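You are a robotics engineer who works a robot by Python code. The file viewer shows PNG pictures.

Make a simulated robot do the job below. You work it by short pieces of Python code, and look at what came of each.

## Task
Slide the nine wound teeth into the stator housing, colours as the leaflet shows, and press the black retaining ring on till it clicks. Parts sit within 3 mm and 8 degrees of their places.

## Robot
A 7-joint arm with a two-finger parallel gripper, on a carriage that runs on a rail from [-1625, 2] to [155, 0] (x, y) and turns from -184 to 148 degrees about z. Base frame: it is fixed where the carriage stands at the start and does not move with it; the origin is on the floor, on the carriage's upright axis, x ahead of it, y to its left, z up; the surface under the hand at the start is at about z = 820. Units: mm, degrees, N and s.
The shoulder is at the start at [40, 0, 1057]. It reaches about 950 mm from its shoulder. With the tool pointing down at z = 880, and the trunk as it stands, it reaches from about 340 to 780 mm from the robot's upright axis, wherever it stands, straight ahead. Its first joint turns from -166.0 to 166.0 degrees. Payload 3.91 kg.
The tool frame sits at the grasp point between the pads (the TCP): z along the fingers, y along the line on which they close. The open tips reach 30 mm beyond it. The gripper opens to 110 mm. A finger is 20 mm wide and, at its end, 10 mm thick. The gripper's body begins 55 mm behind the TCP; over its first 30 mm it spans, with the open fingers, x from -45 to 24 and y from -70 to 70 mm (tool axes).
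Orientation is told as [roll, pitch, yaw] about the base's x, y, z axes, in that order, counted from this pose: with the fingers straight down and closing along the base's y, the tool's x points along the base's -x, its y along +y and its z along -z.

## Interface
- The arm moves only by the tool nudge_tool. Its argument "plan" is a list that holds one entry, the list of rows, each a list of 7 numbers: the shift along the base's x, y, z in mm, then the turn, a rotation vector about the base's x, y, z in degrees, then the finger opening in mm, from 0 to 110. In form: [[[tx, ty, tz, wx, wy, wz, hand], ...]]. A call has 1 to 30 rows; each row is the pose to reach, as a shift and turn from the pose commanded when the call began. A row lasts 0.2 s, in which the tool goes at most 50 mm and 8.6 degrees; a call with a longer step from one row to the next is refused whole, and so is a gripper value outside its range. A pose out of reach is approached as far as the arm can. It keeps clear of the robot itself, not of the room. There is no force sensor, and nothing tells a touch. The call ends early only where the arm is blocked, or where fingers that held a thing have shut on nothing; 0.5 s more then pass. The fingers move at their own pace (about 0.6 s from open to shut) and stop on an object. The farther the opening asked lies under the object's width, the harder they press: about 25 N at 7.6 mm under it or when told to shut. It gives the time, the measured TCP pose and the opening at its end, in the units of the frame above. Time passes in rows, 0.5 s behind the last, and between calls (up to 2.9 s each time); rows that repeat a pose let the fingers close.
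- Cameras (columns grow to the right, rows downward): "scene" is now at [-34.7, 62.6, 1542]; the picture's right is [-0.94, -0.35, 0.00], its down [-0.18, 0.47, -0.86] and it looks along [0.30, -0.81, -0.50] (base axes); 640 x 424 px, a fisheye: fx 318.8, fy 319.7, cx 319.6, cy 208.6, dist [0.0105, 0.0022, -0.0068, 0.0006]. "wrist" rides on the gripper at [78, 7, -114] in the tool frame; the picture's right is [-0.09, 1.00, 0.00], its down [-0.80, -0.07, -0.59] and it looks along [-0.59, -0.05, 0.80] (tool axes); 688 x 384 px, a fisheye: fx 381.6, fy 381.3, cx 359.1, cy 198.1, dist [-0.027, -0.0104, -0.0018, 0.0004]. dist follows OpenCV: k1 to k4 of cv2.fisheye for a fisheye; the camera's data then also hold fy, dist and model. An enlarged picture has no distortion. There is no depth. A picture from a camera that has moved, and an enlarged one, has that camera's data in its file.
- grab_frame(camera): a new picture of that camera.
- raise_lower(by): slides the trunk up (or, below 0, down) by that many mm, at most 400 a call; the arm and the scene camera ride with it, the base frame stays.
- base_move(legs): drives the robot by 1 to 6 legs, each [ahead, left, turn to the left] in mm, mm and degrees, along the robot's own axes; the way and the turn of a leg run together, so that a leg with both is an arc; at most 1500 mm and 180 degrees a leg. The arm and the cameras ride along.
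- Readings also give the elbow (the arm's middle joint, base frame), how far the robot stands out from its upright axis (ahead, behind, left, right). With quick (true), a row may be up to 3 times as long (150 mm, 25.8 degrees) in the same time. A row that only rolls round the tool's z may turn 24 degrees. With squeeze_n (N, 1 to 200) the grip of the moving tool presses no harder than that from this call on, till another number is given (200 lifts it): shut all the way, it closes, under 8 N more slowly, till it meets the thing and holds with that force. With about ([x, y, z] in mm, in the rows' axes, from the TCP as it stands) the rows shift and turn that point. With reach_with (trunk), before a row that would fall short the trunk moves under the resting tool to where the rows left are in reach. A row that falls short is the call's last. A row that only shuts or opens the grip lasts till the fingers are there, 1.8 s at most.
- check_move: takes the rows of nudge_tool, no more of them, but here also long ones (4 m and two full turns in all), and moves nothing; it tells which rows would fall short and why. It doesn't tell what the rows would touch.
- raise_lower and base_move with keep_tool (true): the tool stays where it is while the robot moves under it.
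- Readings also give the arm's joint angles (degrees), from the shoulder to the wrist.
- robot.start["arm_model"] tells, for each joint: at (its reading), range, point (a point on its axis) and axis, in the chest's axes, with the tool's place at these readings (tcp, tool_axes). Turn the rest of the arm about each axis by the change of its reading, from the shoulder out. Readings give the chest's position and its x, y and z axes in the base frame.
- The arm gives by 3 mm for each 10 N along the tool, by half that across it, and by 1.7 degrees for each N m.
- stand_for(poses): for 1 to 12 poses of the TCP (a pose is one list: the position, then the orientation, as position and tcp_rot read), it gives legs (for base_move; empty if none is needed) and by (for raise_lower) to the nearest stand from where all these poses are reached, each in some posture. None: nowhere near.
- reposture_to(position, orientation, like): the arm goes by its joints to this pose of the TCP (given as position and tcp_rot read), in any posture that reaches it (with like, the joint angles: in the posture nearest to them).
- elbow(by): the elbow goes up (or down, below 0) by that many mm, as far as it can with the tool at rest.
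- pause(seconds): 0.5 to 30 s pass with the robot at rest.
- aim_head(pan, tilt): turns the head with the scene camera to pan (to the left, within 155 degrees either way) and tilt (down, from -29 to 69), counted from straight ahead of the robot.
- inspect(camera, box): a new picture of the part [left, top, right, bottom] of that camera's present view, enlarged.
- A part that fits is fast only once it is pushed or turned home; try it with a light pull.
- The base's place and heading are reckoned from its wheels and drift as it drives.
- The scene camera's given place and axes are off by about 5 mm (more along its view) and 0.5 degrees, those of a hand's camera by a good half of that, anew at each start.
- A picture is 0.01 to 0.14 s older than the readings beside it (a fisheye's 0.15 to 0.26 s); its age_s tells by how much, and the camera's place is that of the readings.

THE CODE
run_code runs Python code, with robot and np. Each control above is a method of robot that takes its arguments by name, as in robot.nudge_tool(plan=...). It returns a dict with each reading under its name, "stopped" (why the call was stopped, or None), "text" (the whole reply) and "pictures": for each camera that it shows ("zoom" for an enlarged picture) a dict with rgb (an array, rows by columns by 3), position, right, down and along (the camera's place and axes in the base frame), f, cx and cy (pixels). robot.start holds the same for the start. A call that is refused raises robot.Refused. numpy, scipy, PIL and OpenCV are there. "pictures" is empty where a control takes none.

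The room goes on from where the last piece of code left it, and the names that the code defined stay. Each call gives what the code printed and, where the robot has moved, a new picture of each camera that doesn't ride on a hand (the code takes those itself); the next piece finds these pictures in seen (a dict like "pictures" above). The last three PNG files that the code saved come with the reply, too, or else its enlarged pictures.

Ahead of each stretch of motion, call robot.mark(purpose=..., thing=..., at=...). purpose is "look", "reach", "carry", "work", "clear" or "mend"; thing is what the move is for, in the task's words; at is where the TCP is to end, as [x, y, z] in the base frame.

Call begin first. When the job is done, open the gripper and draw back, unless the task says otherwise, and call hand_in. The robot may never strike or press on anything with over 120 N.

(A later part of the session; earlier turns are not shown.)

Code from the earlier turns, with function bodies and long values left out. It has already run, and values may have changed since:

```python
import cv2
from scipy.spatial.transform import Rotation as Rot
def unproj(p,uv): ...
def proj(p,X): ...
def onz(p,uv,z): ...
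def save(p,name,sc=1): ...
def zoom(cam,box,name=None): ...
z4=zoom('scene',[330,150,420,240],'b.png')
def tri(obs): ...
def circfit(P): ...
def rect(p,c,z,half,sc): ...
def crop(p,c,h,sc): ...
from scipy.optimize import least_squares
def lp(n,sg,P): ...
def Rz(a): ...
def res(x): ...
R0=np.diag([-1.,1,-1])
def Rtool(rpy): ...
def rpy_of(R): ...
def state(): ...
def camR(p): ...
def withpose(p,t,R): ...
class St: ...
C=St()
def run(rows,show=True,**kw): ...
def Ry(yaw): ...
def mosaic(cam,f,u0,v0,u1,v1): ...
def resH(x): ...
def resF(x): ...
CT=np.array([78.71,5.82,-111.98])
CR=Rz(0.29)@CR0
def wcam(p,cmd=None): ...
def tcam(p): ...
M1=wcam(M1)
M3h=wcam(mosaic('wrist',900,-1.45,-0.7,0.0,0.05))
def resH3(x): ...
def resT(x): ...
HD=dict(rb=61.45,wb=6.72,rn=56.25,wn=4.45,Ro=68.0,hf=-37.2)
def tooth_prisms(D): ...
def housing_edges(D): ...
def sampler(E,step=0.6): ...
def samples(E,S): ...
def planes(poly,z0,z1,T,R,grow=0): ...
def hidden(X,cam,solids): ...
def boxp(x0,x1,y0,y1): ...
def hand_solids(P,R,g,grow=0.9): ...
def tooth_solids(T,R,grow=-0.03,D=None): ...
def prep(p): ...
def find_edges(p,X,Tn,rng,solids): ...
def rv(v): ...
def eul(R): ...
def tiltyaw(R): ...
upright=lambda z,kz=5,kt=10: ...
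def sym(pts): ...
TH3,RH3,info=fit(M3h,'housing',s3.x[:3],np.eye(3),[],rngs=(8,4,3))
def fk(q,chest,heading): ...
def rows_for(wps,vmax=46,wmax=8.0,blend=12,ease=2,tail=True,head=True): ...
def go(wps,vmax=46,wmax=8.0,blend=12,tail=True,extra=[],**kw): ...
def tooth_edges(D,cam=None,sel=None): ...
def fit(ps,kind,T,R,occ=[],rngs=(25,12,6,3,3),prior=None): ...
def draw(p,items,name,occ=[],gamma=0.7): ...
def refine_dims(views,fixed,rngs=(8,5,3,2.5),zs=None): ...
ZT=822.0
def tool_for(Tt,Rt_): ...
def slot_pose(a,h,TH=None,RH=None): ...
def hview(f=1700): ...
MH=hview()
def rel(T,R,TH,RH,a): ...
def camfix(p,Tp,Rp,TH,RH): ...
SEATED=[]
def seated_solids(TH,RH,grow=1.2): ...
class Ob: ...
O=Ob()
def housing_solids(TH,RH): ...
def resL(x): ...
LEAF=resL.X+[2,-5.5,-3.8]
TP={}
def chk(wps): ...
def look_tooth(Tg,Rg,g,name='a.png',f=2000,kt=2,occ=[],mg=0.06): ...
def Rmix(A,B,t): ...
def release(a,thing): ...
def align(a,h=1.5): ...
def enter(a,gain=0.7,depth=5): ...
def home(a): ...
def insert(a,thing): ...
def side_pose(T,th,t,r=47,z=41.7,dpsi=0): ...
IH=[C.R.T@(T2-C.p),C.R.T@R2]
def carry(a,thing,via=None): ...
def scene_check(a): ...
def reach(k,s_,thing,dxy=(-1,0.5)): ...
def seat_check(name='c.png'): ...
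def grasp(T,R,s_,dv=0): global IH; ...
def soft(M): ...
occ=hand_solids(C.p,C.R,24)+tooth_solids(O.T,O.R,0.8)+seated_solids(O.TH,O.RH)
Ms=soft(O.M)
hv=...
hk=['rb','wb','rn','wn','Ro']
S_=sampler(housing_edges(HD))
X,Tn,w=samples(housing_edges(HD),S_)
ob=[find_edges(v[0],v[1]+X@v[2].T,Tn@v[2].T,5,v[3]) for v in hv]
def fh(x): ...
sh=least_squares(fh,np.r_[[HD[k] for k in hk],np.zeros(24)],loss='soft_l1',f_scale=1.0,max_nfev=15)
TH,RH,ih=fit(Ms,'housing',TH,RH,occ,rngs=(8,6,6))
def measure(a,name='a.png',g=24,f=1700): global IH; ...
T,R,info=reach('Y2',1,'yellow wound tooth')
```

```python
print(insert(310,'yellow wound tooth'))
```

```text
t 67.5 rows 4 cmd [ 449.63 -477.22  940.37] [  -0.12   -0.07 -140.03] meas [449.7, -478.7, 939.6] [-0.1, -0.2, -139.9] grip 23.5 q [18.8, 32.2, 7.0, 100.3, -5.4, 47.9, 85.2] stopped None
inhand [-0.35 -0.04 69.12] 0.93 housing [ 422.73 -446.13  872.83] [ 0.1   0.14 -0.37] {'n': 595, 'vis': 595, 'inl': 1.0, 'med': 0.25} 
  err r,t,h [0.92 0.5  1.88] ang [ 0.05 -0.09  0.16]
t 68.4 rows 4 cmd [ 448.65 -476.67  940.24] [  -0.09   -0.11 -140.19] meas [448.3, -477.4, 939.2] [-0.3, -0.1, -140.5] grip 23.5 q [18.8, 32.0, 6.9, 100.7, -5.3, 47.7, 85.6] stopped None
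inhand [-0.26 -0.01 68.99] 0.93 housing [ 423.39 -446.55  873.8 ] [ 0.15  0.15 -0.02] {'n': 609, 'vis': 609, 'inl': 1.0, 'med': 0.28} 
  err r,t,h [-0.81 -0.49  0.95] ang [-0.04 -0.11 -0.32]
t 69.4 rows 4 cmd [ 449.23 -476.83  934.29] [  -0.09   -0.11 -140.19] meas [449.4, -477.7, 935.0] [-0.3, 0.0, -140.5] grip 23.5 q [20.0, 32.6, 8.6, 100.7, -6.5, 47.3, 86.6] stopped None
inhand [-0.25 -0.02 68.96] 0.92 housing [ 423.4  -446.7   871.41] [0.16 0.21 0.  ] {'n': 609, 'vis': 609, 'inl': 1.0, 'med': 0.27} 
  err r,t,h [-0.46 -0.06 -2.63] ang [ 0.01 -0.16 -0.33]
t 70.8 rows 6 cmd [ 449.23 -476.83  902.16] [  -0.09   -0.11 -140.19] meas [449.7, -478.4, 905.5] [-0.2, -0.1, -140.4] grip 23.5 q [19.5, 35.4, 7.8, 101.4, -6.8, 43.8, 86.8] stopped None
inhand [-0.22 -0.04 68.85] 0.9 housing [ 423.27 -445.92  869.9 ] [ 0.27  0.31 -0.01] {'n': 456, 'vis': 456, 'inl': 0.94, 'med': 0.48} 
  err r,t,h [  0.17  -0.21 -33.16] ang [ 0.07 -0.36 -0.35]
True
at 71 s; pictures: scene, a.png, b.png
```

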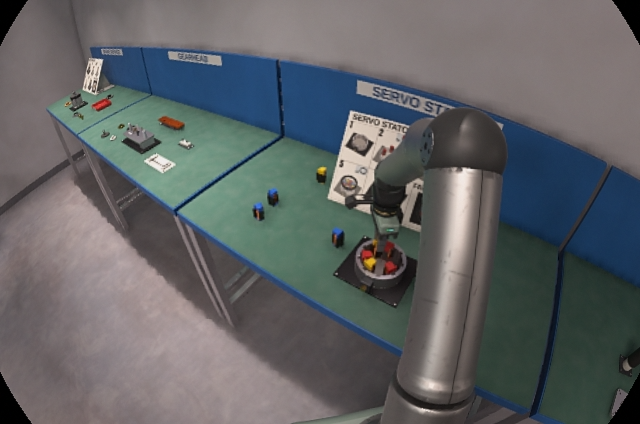

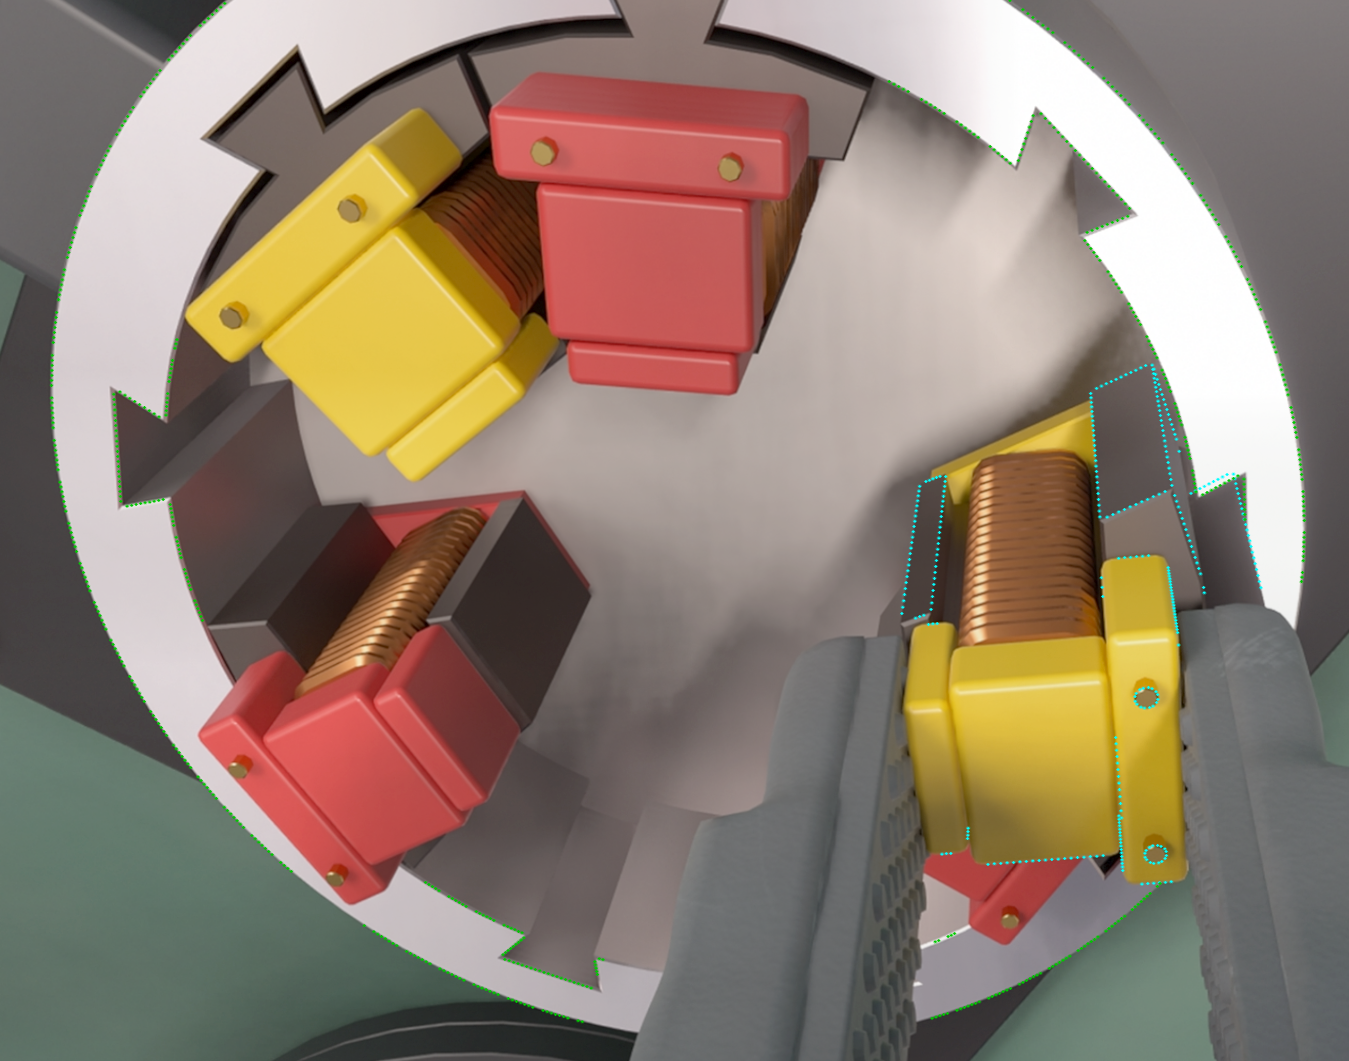

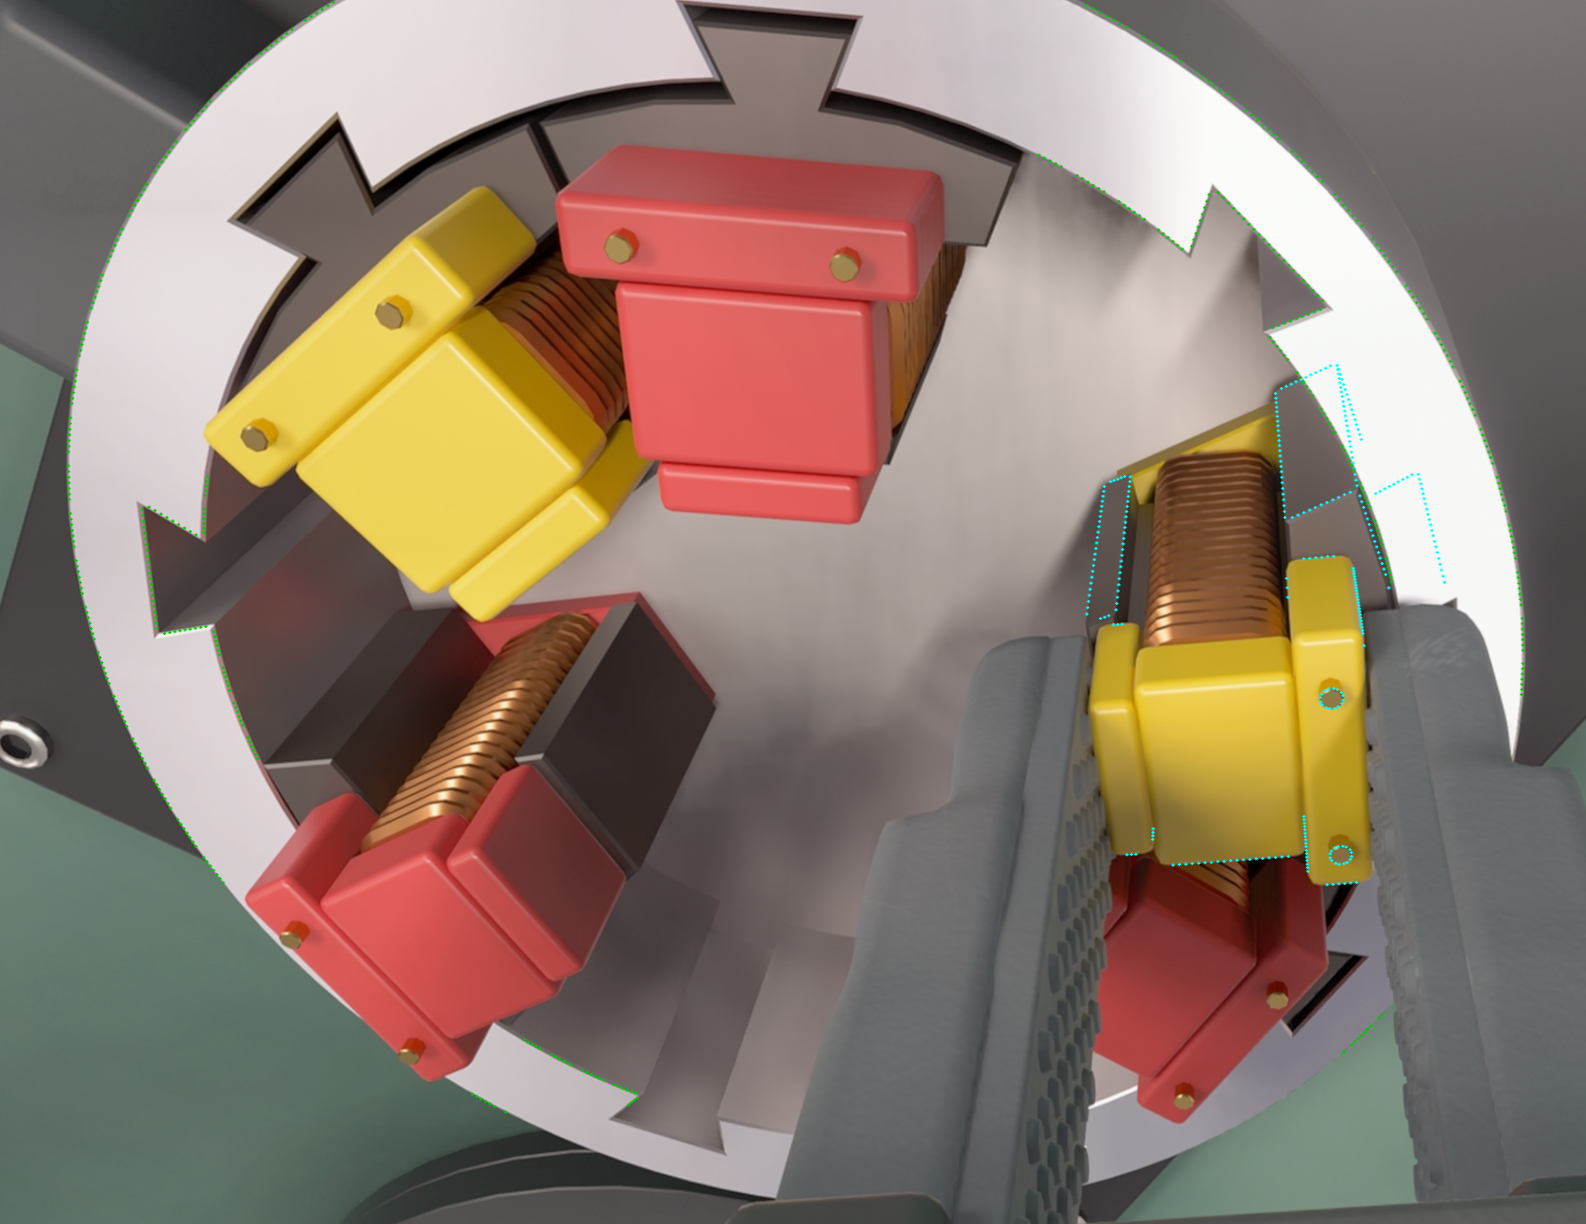

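```python
d=unproj(z4,[[285,380],[360,308],[428,370],[348,449],[155,310],[155,350],[192,90]]); X=z4['position']+d*((-412-z4['position'][1])/d[:,1])[:,None]
print((X-np.array([112.7,-419.3,1156.9]))@R0)
def boxpts(x0,x1,y0,y1,z0,z1,st=5):
    g=np.stack(np.meshgrid(*[np.linspace(a,b,max(2,int((b-a)/st)+1)) for a,b in((x0,x1),(y0,y1),(z0,z1))]),-1).reshape(-1,3); return g
an=np.radians(np.arange(0,360,15))
HP={'body':boxpts(-45,24,-75,75,-108,-53),'wrist':np.array([[48*np.cos(a),48*np.sin(a),z] for a in an for z in range(-250,-105,10)]),
    'cam':CT+boxpts(-20,20,-20,20,-36,3)@CR.T}
def clear(P,R,g,others):
    pts=dict(HP); pts['fing']=np.vstack([boxpts(-10,10,g/2,g/2+16,-55,30),boxpts(-10,10,-g/2-16,-g/2,-55,30)])
    u=LEAF[1]-LEAF[0];w=LEAF[2]-LEAF[0];out={}
    for k,p_ in pts.items():
        X=P+p_@R.T; a=np.clip((X-LEAF[0])@u/(u@u),0,1);b=np.clip((X-LEAF[0])@w/(w@w),0,1)
        out[k,'leaf']=np.linalg.norm(X-LEAF[0]-a[:,None]*u-b[:,None]*w,axis=1).min(); out[k,'table']=X[:,2].min()-ZT
        for n,(x,y,r_,h) in others.items(): out[k,n]=np.hypot(np.maximum(np.hypot(X[:,0]-x,X[:,1]-y)-r_,0),np.maximum(X[:,2]-h,0)).min()
    return out
def path_clear(wps,others,start=None,**kw):
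    sv=(C.p,C.R,C.g)
    if start: C.p,C.R,C.g=start
    rows=rows_for(wps,**kw); best={}
    for i,r_ in enumerate(rows):
        for k,v in clear(C.p+r_[:3],rv(r_[3:6])@C.R,r_[6],others).items():
            if k not in best or v<best[k][0]: best[k]=(round(float(v),1),i)
    C.p,C.R,C.g=sv
    print(len(rows),sorted(best.items(),key=lambda t:t[1])[:7])
OT={k:(*TP[k][:2],24,878) for k in('B1','B2','B3')}; OT['H']=(425,-446,70,892)
PY,RY=side_pose([778.5,-691,ZT],90.1,62,43,48.6,5)
PRE=PY+[-4,48,18]
wpsY=[(np.array([475,-480,950.]),Rmix(C.R,RY,0.08),42),((690,-530,955),Rmix(C.R,RY,0.8),50),(PRE+[-4,30,12],RY,50),(PRE,RY,50)]
path_clear(wpsY,OT,start=(np.r_[C.p[:2],932],C.R,40),blend=35)
print(sorted(clear(PY,RY,50,OT).items(),key=lambda t:t[1])[:4])
chk([(np.r_[C.p[:2],932],C.R,40)]+wpsY+[(PY,RY,50),(PY+[3,-3,0],RY,50),(PY+[6,-6,0],RY,50),(PY+[9,-9,0],RY,50)])
```

```text
[[  64.97    7.3  -119.66]
 [  81.53    7.3  -143.03]
 [  99.59    7.3  -129.28]
 [  82.51    7.3  -103.11]
 [  30.46    7.3  -133.18]
 [  31.08    7.3  -121.78]
 [  36.3     7.3  -193.25]]
16 [(('fing', 'H'), (16.8, 0)), (('fing', 'leaf'), (22.4, 15)), (('cam', 'B2'), (27.1, 12)), (('cam', 'B3'), (35.0, 15)), (('body', 'B3'), (36.7, 12)), (('cam', 'table'), (37.1, 15)), (('fing', 'B1'), (41.3, 5))]
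[(('cam', 'table'), np.float64(19.07627034022528)), (('fing', 'leaf'), np.float64(21.128542472503387)), (('cam', 'B3'), np.float64(30.171624391334426)), (('body', 'leaf'), np.float64(37.784009758883016))]
would fall short: row 8, 9 (row 8: the arm is stretched; short by 7.0 mm and 0.0 degrees; no clear posture reaches the last pose from here; with reach_with the robot looks for a place from which the rows are in reach)
at 71 s; pictures: scene
```

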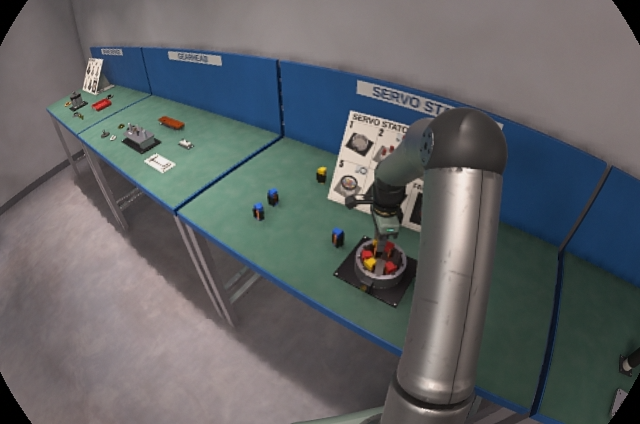

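```python
PY,RY=side_pose([778.5,-691,ZT],90.1,63,43,49,7.5)
PRE=PY+[-6,46,16]
release(310,'yellow wound tooth')
robot.mark(purpose='reach',thing='yellow wound tooth',at=[float(v) for v in PY])
wpsY=[(np.array([475,-480,950.]),Rmix(C.R,RY,0.08),42),((680,-535,958),Rmix(C.R,RY,0.8),52),(PRE+[-4,30,12],RY,52),(PRE,RY,52)]
path_clear(wpsY,OT,blend=35,vmax=38)
r=go(wpsY,blend=35,vmax=38)
print(r['text'])
T,R,info=look_tooth(np.array([778.5,-691,ZT]),Rz(90.1),52)
save(O.M['base'],'b.png',2)
```

```text
t 72.2 rows 4 cmd [ 449.23 -476.83  932.  ] [  -0.09   -0.11 -140.19] meas [450.2, -477.6, 932.8] [-0.2, 0.0, -140.4] grip 39.4 q [19.6, 32.8, 7.9, 100.6, -6.1, 47.0, 86.2] stopped None
18 [(('fing', 'H'), (16.7, 0)), (('fing', 'leaf'), (18.4, 17)), (('cam', 'table'), (32.1, 17)), (('body', 'B3'), (33.9, 14)), (('cam', 'B2'), (37.6, 14)), (('cam', 'B3'), (43.2, 17)), (('fing', 'B1'), (44.9, 6))]
t 76.2 rows 18 cmd [ 768.96 -615.5   900.62] [ -0.  -63.  -82.4] meas [769.1, -615.7, 900.4] [0.0, -63.0, -82.6] grip 51.5 q [-18.1, 71.5, -19.9, 51.5, -63.7, 32.8, 104.0] stopped None
clock: 76.2
position: [769.1, -615.7, 900.4]
tcp_rot: [0.0, -63.0, -82.6]
grip_width: 51.5
joint angles: [-18.1, 71.5, -19.9, 51.5, -63.7, 32.8, 104.0]
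elbow: [503.9, -213.6, 1143.9]
joints allow a turn about the tool's z of: [130.0, -280.0]
trunk travel left (down, up): [-502.0, 88.0]
robot x, y, heading: [149.5, 3.7, -45.3]
stands out: [918.0, 1479.0, 243.0, 1496.0]
chest position: [151.0, 0.4, 1057.5]
chest axes: [[0.7017, -0.7125, 0.0], [0.7125, 0.7017, 0.0], [0.0, 0.0, 1.0]]
head pan, tilt: [-9.9, 42.0]
tooth [ 776.02 -686.85  821.96] [-0.07  0.21 89.42] {'n': 395, 'vis': 428, 'inl': 0.86, 'med': 0.49} cap top in tool [-9.75 -2.48 75.22]
at 76 s; pictures: scene, a.png, b.png
```

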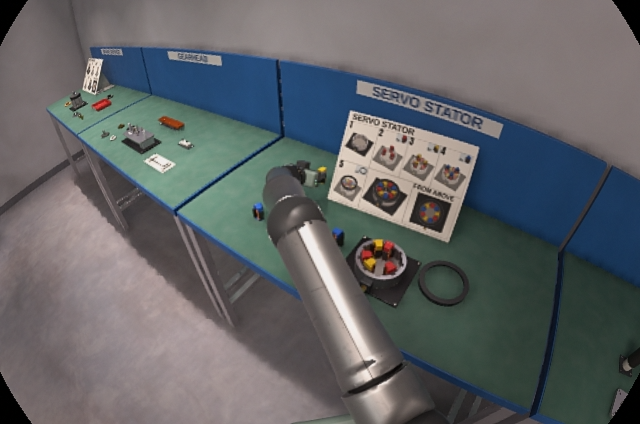

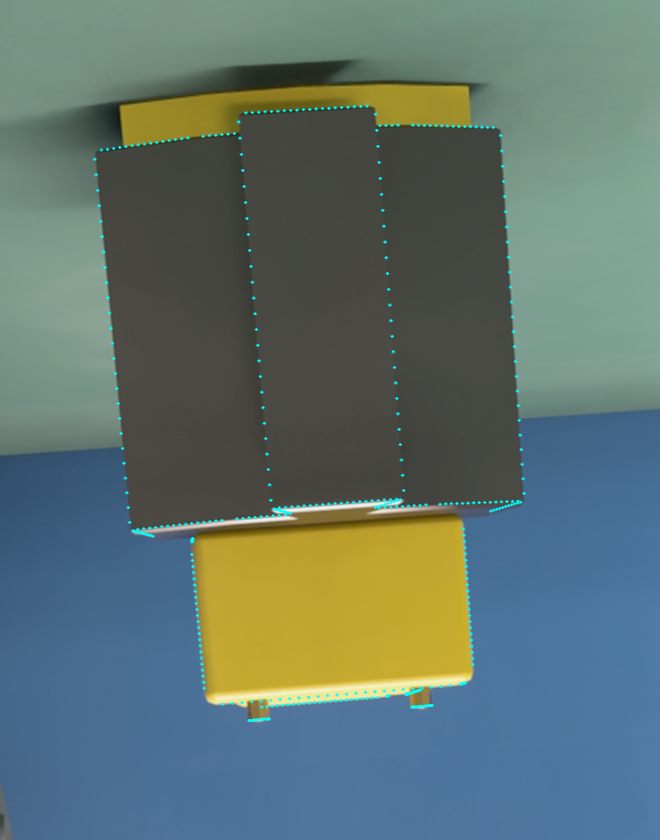

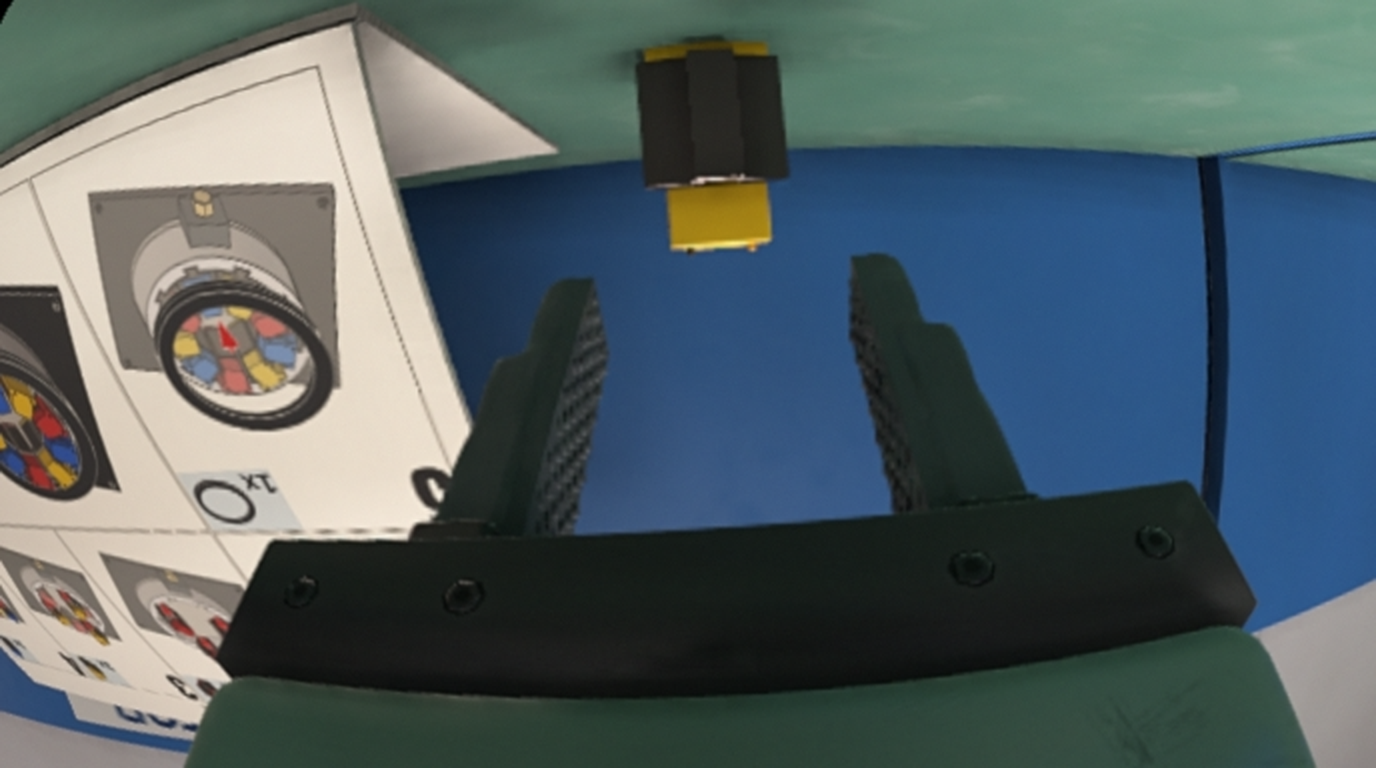

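```python
PY,RY=side_pose([T[0]+0.5,T[1],822],89.6,63,42.5,49.3,5)
chk([(PY,RY,46),(PY+[4,-4,0],RY,46),(PY+[8,-8,0],RY,46)])
r=go([(PY+[-2,20,5],RY,48),(PY,RY,42)],vmax=14,blend=8)
T,R,info=look_tooth(T,R,42)
lc=R.T@(C.p+C.R@[10,0,30]-T)+[40,0,0]; print('lower tip corner r,v,z',lc)
```

```text
would fall short: row 3 (row 3: the arm is stretched; short by 5.0 mm and 0.0 degrees; the last pose is in reach with the trunk moved by -50.0 mm; with reach_with the robot looks for a place from which the rows are in reach)
t 77.5 rows 6 cmd [ 774.39 -657.7   884.92] [ -0.  -63.  -85.4] meas [772.7, -659.2, 884.7] [0.1, -62.9, -85.7] grip 42.3 q [-10.7, 83.2, -13.2, 27.4, -57.3, 41.1, 89.8] stopped None
tooth [ 777.5  -687.25  822.78] [-0.05 -0.11 89.28] {'n': 364, 'vis': 372, 'inl': 0.88, 'med': 0.64} cap top in tool [-5.57  0.68 30.61]
lower tip corner r,v,z [47.49  1.39 39.59]
at 78 s; pictures: scene, a.png
```

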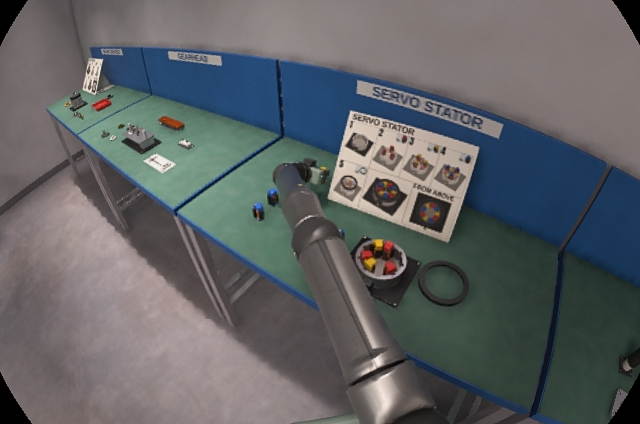

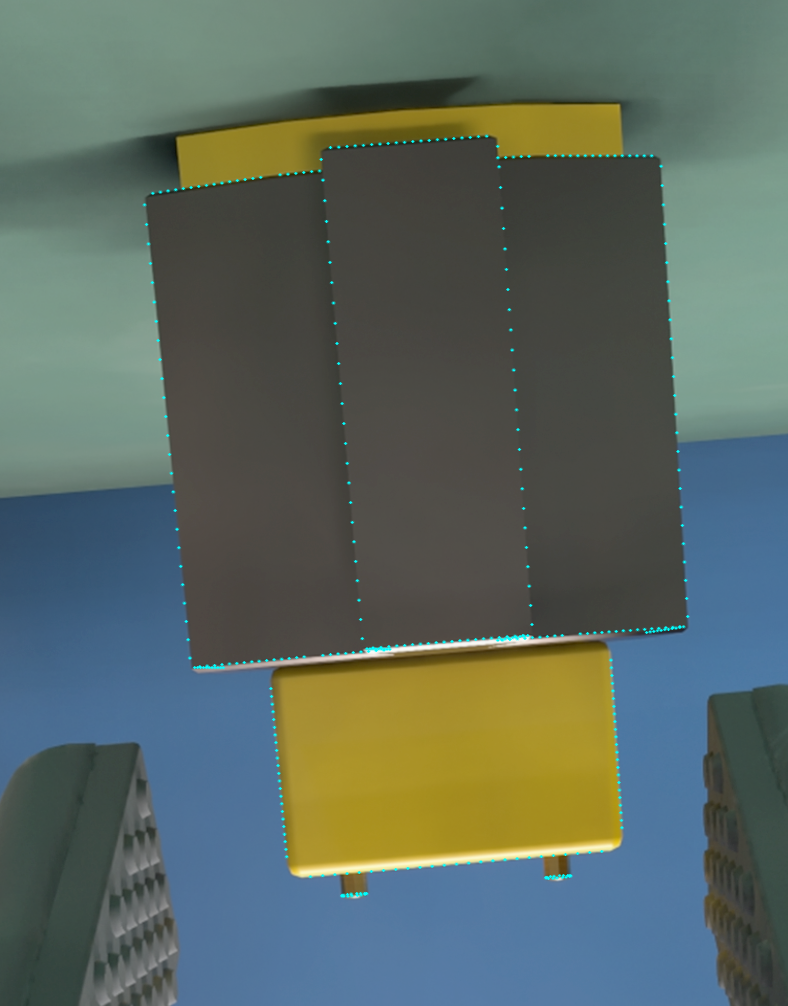

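```python
r=run([[1.2,-0.3,0,0,0,0,36],[1.2,-0.3,0,0,0,0,0]])
T2,R2,info=look_tooth(T,R,26,'b.png',kt=0.3)
IH=[C.R.T@(T2-C.p),C.R.T@R2]
PS,RS=tool_for(np.array([675,-490,ZT]),Rz(tiltyaw(R2)[2])); print(PS,rpy_of(RS))
wpsS=[(C.p+[-4,6,16],C.R,0),(C.p+[-14,70,28],C.R,0),(PS+[0,0,26],RS,0),(PS+[0,0,3],RS,0)]
path_clear(wpsS,OT,start=(C.p,C.R,26),blend=20,vmax=32); chk(wpsS)
```

```text
t 78.5 rows 2 cmd [ 775.59 -658.    884.92] [ -0.  -63.  -85.4] meas [773.8, -659.2, 884.3] [0.0, -62.9, -85.7] grip 25.5 q [-10.5, 83.9, -12.8, 25.9, -56.9, 41.7, 88.9] stopped None
tooth [ 777.52 -685.61  822.99] [-0.59 -0.24 90.13] {'n': 330, 'vis': 336, 'inl': 0.89, 'med': 0.6} cap top in tool [-4.86 -0.85 28.78]
[ 673.71 -462.14  883.83] [ -1.34 -63.18 -84.21]
12 [(('cam', 'table'), (17.8, 11)), (('cam', 'B3'), (32.5, 0)), (('cam', 'B2'), (33.0, 2)), (('body', 'B1'), (36.2, 11)), (('body', 'B3'), (37.1, 3)), (('fing', 'leaf'), (40.3, 1)), (('fing', 'table'), (42.2, 11))]
every row is in reach
at 79 s; pictures: scene, b.png
```

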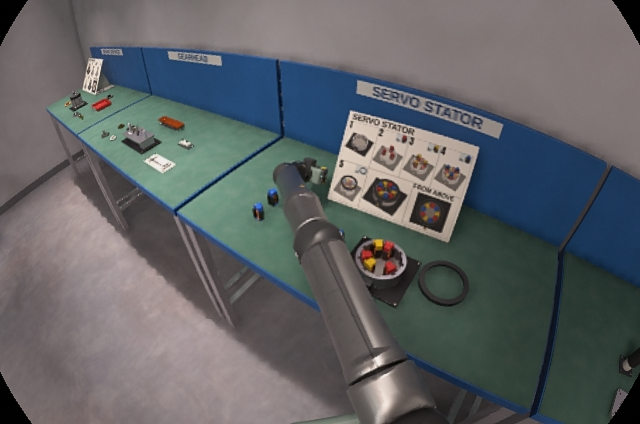

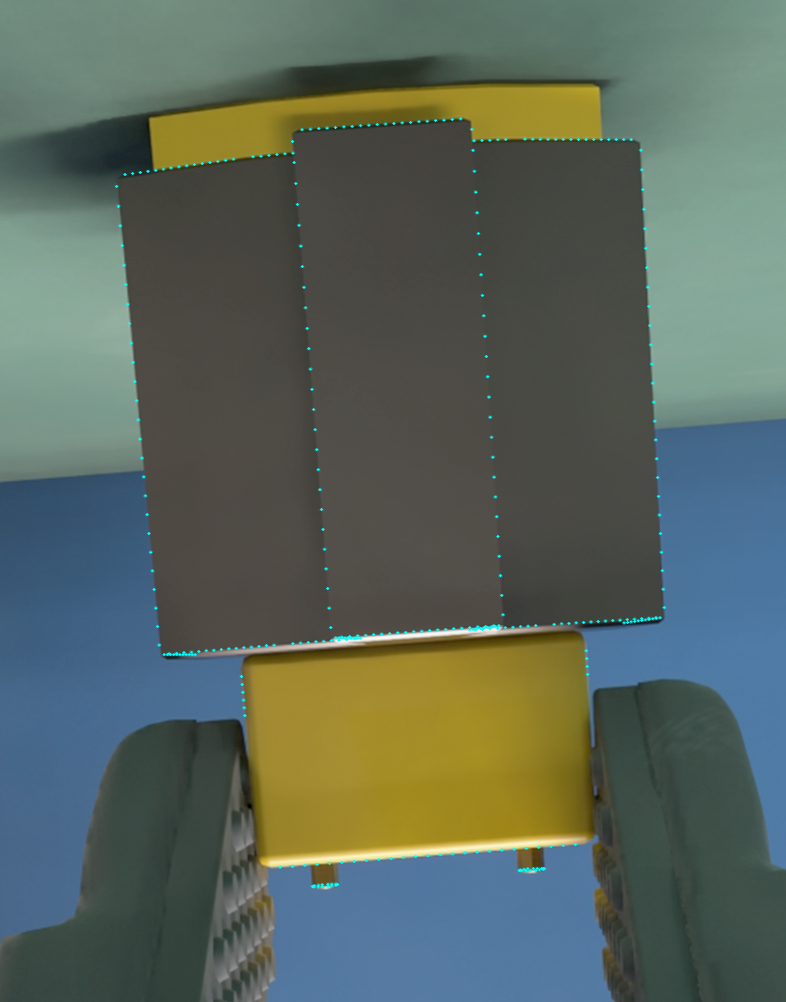

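```python
PS,RS=tool_for(np.array([690,-480,821.3]),Rz(105)); print(PS,rpy_of(RS))
wpsS=[(C.p+[-4,6,16],C.R,0),(C.p+[-14,70,28],C.R,0),(PS+[0,0,24],RS,0),(PS,RS,0)]
path_clear(wpsS,OT,start=(C.p,C.R,26),blend=20,vmax=32); chk(wpsS)
robot.mark(purpose='carry',thing='yellow wound tooth',at=[float(v) for v in PS])
r=go(wpsS,blend=20,vmax=32)
T2,R2,info=look_tooth(C.p+C.R@IH[0],C.R@IH[1],26,'b.png',kt=0.1)
_=zoom('scene',[270,180,355,265],'c.png')
```

```text
[ 681.6  -453.4   883.13] [ -1.34 -63.18 -69.34]
12 [(('cam', 'table'), (14.1, 11)), (('body', 'B1'), (22.4, 11)), (('cam', 'B3'), (32.6, 0)), (('cam', 'B2'), (33.0, 2)), (('body', 'B3'), (36.8, 3)), (('fing', 'table'), (38.5, 11)), (('fing', 'leaf'), (40.2, 1))]
every row is in reach
t 81.3 rows 12 cmd [ 681.6  -453.4   883.13] [ -1.34 -63.18 -69.34] meas [681.9, -453.8, 883.9] [-0.8, -63.4, -69.9] grip 25.5 q [-29.6, 50.5, -17.8, 104.1, -123.1, 35.8, 164.2] stopped None
tooth [ 689.88 -480.05  821.31] [  0.15  -0.08 104.9 ] {'n': 318, 'vis': 336, 'inl': 0.79, 'med': 0.61} cap top in tool [-4.92 -0.88 28.88]
at 81 s; pictures: scene, b.png, c.png
```

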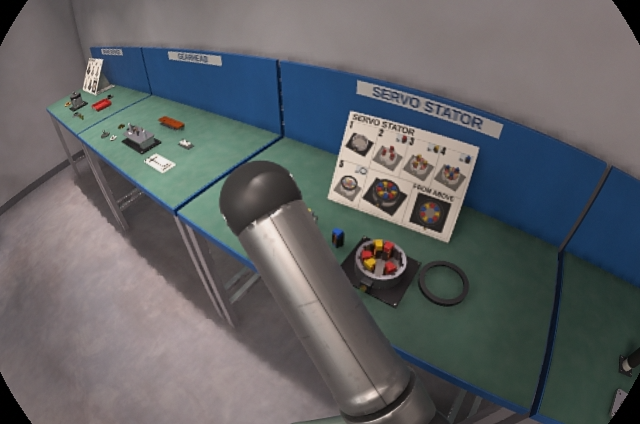

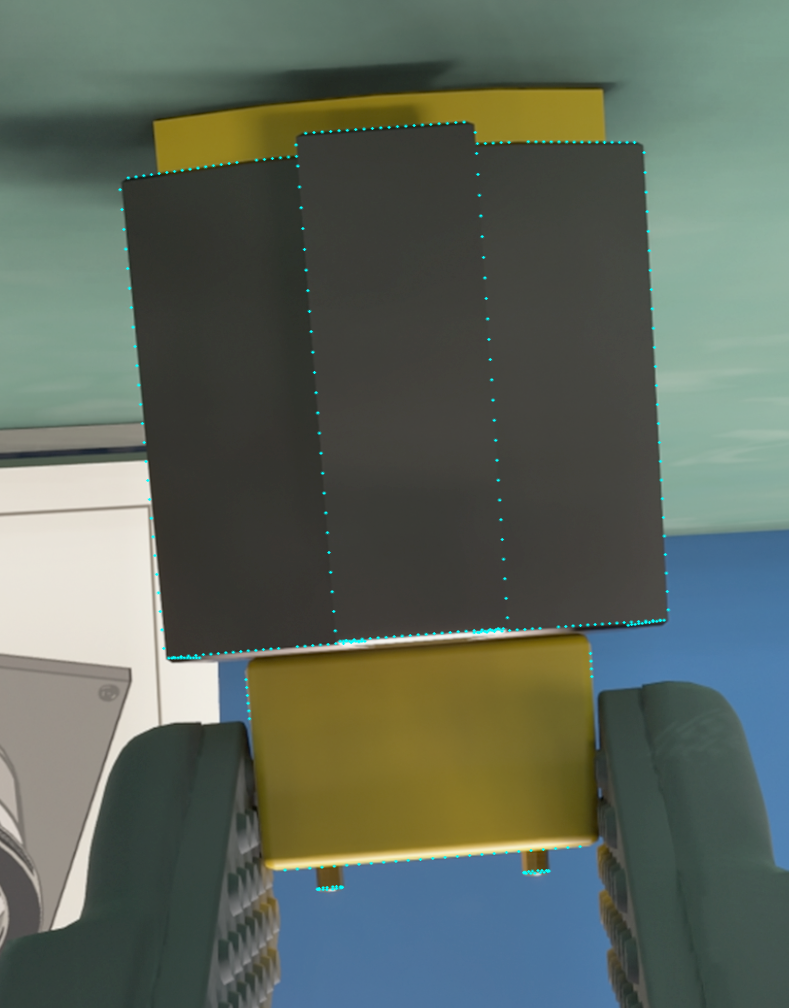

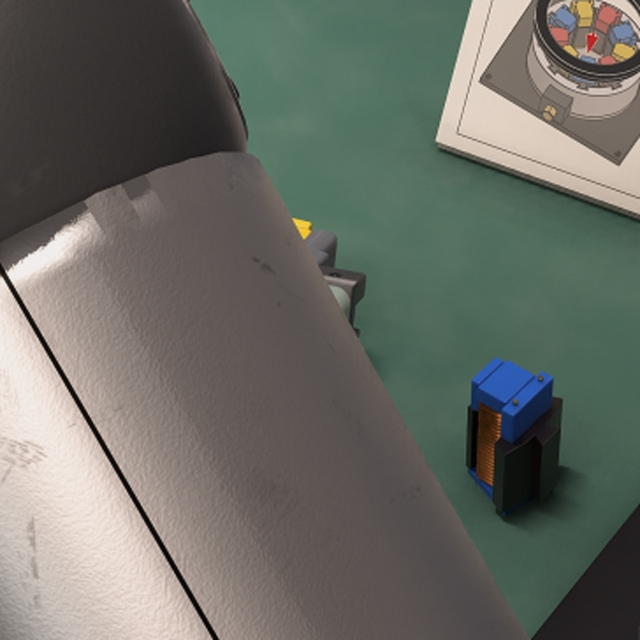

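```python
Rg=Ry(-165.3); tip=C.p+30*C.R[:,2]
def tipwp(tp,R_,g): return (np.array(tp,float)-30*R_[:,2],R_,g)
Rm=Rtool([0,-32,-108])
wps=[tipwp(tip+[0,0,26],Rmix(C.R,Rm,0.08),50),tipwp([690,-480,906],Rm,48),tipwp([690,-480,903],Rg,46),tipwp([690,-480,885],Rg,46)]
def simq(wps,q0,**kw):
    q=np.array(q0,float); ch=C.r['chest position']; out=[]
    for r_ in rows_for(wps,**kw):
        Pt=C.p+r_[:3];Rt=rv(r_[3:6])@C.R
        def e(q):
            p_,R_=fk(q,ch,-45.44); return np.r_[p_-Pt,200*Rot.from_matrix(R_@Rt.T).as_rotvec()]
        for it in range(12):
            e0=e(q);J=np.stack([(e(q+0.01*np.eye(7)[i])-e0)/0.01 for i in range(7)],1); q=q-0.6*J.T@np.linalg.solve(J@J.T+1e-3*np.eye(6),e0)
        out.append(q.copy())
    return np.array(out)
print(simq(wps,C.r['joint angles']).round(0))
path_clear(wps,{**OT,'Y':(690,-480,22,877)},start=(C.p,C.R,46)); 
print(robot.check_move(plan=[rows_for(wps)])['text'])
```

```text
[[ -31.   49.  -19.  103. -117.   33.  159.]
 [ -31.   47.  -20.  100. -100.   29.  146.]
 [ -29.   47.  -17.   96.  -80.   30.  129.]
 [ -24.   47.  -11.   91.  -66.   36.  116.]
 [ -19.   47.   -5.   85.  -55.   42.  108.]
 [ -16.   49.   -1.   78.  -47.   49.  103.]
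 [ -13.   51.    2.   72.  -40.   57.  100.]
 [ -11.   52.    3.   69.  -36.   59.  102.]
 [ -10.   53.    4.   66.  -32.   62.  105.]
 [  -8.   54.    5.   63.  -28.   64.  108.]
 [  -7.   54.    6.   61.  -24.   66.  112.]
 [  -5.   55.    7.   59.  -20.   67.  115.]
 [  -3.   56.    8.   58.  -16.   68.  119.]
 [  -2.   56.    8.   57.  -12.   68.  123.]
 [  -0.   56.    9.   57.  -10.   68.  126.]
 [   0.   56.    9.   57.   -8.   67.  128.]
 [   0.   57.    9.   58.   -8.   66.  128.]
 [   0.   57.    9.   58.   -8.   66.  128.]
 [   0.   57.    9.   58.   -8.   66.  128.]]
19 [(('fing', 'Y'), (2.2, 0)), (('body', 'B1'), (35.4, 0)), (('cam', 'table'), (35.4, 0)), (('fing', 'B1'), (45.8, 0)), (('fing', 'table'), (54.9, 0)), (('body', 'Y'), (68.8, 0)), (('body', 'B2'), (79.7, 3))]
every row is in reach
at 81 s; pictures: scene
```

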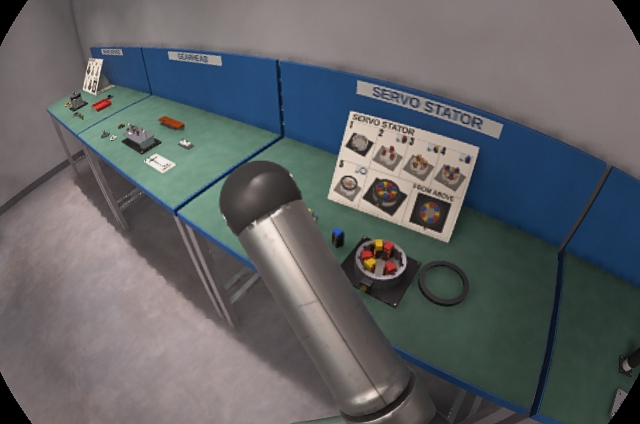

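```python
robot.mark(purpose='reach',thing='yellow wound tooth',at=[690,-480,891])
C.g=46
r=run([[0,0,0,0,0,0,46]]+rows_for(wps))
T,R,info=look_tooth(np.array([690,-480,ZT]),Rz(104.7),46)
if info['inl']>0.85 and np.hypot(*(T-C.p)[:2])<6:
    grasp(T,R,-1,1.0)
    carry(190,'yellow wound tooth')
```

```text
t 85.7 rows 20 cmd [ 690. -480.  915.] [  -0.     0.  -165.3] meas [689.5, -481.7, 915.7] [0.1, -0.2, -165.3] grip 45.6 q [-0.5, 57.1, 7.1, 57.4, -6.7, 65.9, 127.0] stopped None
tooth [ 690.21 -479.84  821.77] [  0.03  -0.07 105.19] {'n': 459, 'vis': 460, 'inl': 0.97, 'med': 0.2} cap top in tool [ 0.25 -0.03 40.03]
t 87.1 rows 5 cmd [ 689.27 -480.16  891.5 ] [   0.      0.   -164.81] meas [688.9, -483.0, 891.5] [0.0, -0.2, -164.7] grip 23.7 q [0.5, 58.8, 9.0, 58.1, -8.8, 63.7, 127.5] stopped None
tooth [ 690.4  -479.71  822.72] [ -0.03  -0.02 105.17] {'n': 298, 'vis': 300, 'inl': 0.96, 'med': 0.22} cap top in tool [ 1.17 -0.13 15.58]
finger centre in tooth frame [-0.14  1.18 44.78]
hover [ 386.14 -454.07  945.48] [  0.01  -0.04 -79.98]
t 90.9 rows 17 cmd [ 386.14 -454.07  945.48] [  0.01  -0.04 -79.98] meas [386.8, -455.2, 944.6] [0.3, -0.1, -80.5] grip 23.7 q [40.5, 27.8, 26.8, 110.8, -16.9, 45.1, 30.7] stopped None
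inhand [ 1.16 -0.2  68.9 ] 0.95 housing [ 424.24 -446.24  873.45] [0.48 0.03 0.21] {'n': 407, 'vis': 407, 'inl': 0.99, 'med': 0.34} 
  err r,t,h [-0.88 -0.25  6.16] ang [ 0.44 -0.   -0.24]
at 91 s; pictures: scene, b.png, a.png
```

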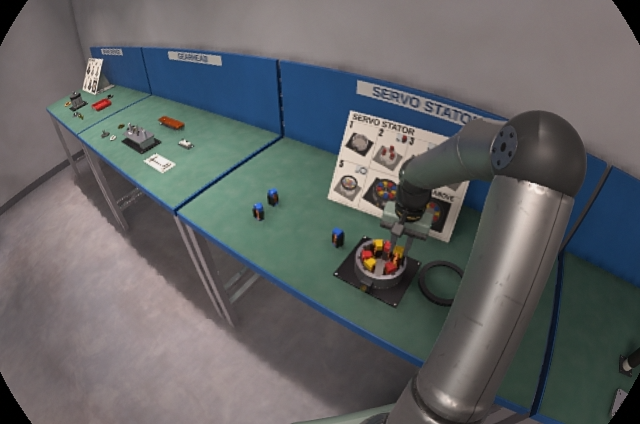

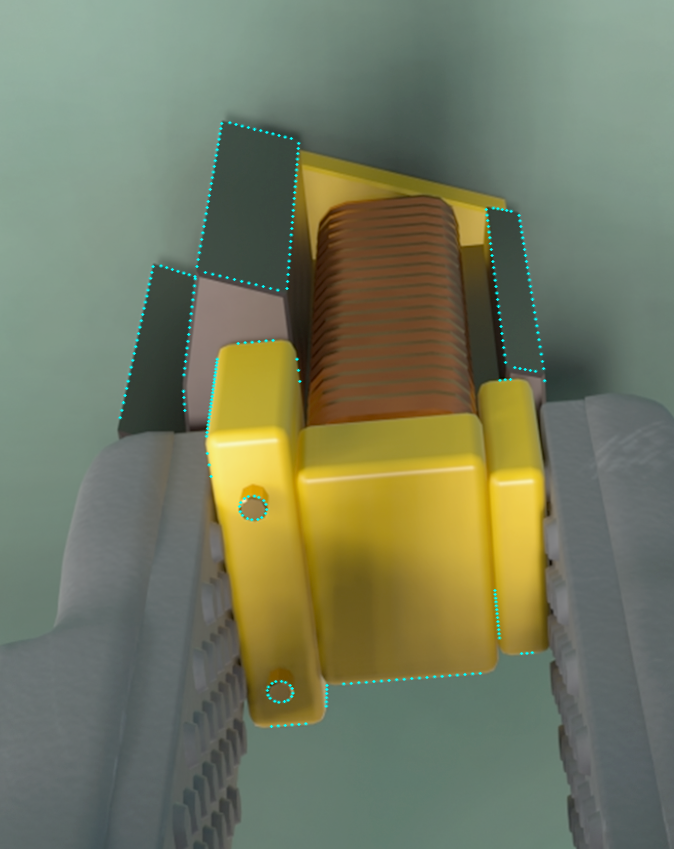

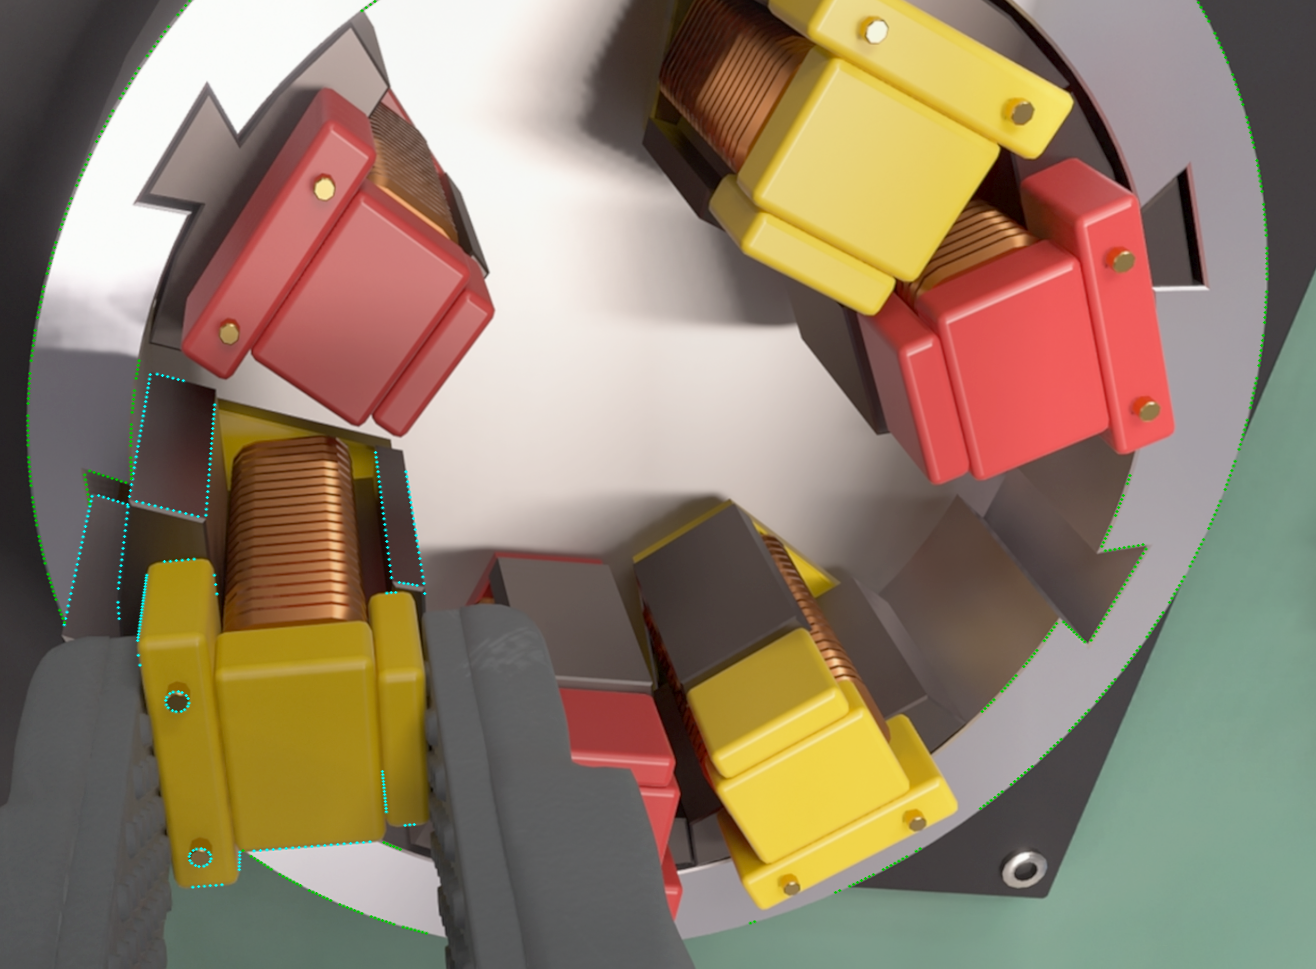

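```python
def seated_caps(TH,RH,grow=1.2): return [s_ for a in SEATED for s_ in tooth_solids(*slot_pose(a,-37,TH,RH),grow)[:3]]
def measure(a,name='a.png',g=24,f=1700):
    global IH
    M=hview(f); Ms=soft(M); hs=hand_solids(C.p,C.R,g)
    T,R,it=fit(M,'tooth',C.p+C.R@IH[0],C.R@IH[1],hs+seated_solids(O.TH,O.RH)+housing_solids(O.TH,O.RH),rngs=(16,8,4,3,3))
    occ=hs+tooth_solids(T,R,0.8); best=None
    for dz in (0,-3,-6,-10):
        TH,RH,ih=fit(Ms,'housing',[*O.TH[:2],873.3+dz],O.RH,occ+seated_caps(O.TH,O.RH,2.5),rngs=(22,14,8),prior=upright(873.3+dz,1,3))
        TH,RH,ih=fit(Ms,'housing',TH,RH,occ+seated_caps(TH,RH),rngs=(10,7,5,5),prior=upright(TH[2],0,4))
        if best is None or ih['inl']>best[2]['inl']: best=(TH,RH,ih)
        if ih['inl']>0.85: break
    TH,RH,ih=best
    IH=[C.R.T@(T-C.p),C.R.T@R]; O.T,O.R,O.TH,O.RH,O.M,O.it,O.ih=T,R,TH,RH,M,it,ih
    O.e,O.ang=rel(T,R,TH,RH,a)
    print('inhand',IH[0],it['inl'],'housing',TH,tiltyaw(RH),ih,'\n  err r,t,h',O.e,'ang',O.ang)
    draw(M,[('tooth',T,R),('housing',TH,RH)],name,hs+seated_caps(TH,RH))
e0=O.e.copy(); measure(190)
if np.abs(O.e-e0)[:2].max()<0.3: print(insert(190,'yellow wound tooth'))
```

```text
inhand [ 1.17 -0.2  68.89] 0.94 housing [ 424.15 -446.34  873.16] [0.18 0.17 0.24] {'n': 565, 'vis': 565, 'inl': 0.99, 'med': 0.37} 
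  err r,t,h [-1.01 -0.35  6.73] ang [ 0.17  0.19 -0.27]
t 91.9 rows 4 cmd [ 385.36 -454.38  940.25] [ -0.07  -0.13 -79.71] meas [384.4, -454.7, 939.0] [-0.2, -0.3, -79.9] grip 23.7 q [40.0, 28.2, 26.2, 111.2, -17.8, 44.3, 30.8] stopped None
inhand [ 1.19 -0.2  68.8 ] 0.91 housing [ 424.76 -446.41  874.36] [-0.17  0.06 -0.01] {'n': 533, 'vis': 533, 'inl': 1.0, 'med': 0.38} 
  err r,t,h [0.48 0.05 0.79] ang [-0.27  0.04  0.21]
t 93.0 rows 4 cmd [ 385.75 -454.27  934.46] [ -0.07  -0.13 -79.71] meas [386.2, -455.3, 933.8] [-0.2, -0.3, -79.9] grip 23.7 q [41.1, 29.1, 27.8, 111.4, -19.6, 43.8, 32.5] stopped None
inhand [ 1.18 -0.21 68.72] 0.96 housing [ 424.75 -446.67  873.42] [-0.17  0.11 -0.03] {'n': 557, 'vis': 557, 'inl': 1.0, 'med': 0.38} 
  err r,t,h [ 0.04 -0.23 -3.98] ang [-0.27  0.03  0.18]
t 94.3 rows 6 cmd [ 385.75 -454.27  901.92] [ -0.07  -0.13 -79.71] meas [385.5, -455.5, 905.1] [-0.3, -0.3, -79.9] grip 23.5 q [39.4, 32.0, 25.8, 112.2, -21.5, 40.2, 34.0] stopped None
inhand [ 2.02  0.08 67.96] 0.99 housing [ 424.91 -446.49  870.1 ] [-0.02  0.18 -0.06] {'n': 599, 'vis': 599, 'inl': 0.95, 'med': 0.46} 
  err r,t,h [ -0.06  -0.98 -32.69] ang [0.14 0.5  0.16]
True
at 94 s; pictures: scene, a.png, b.png
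```

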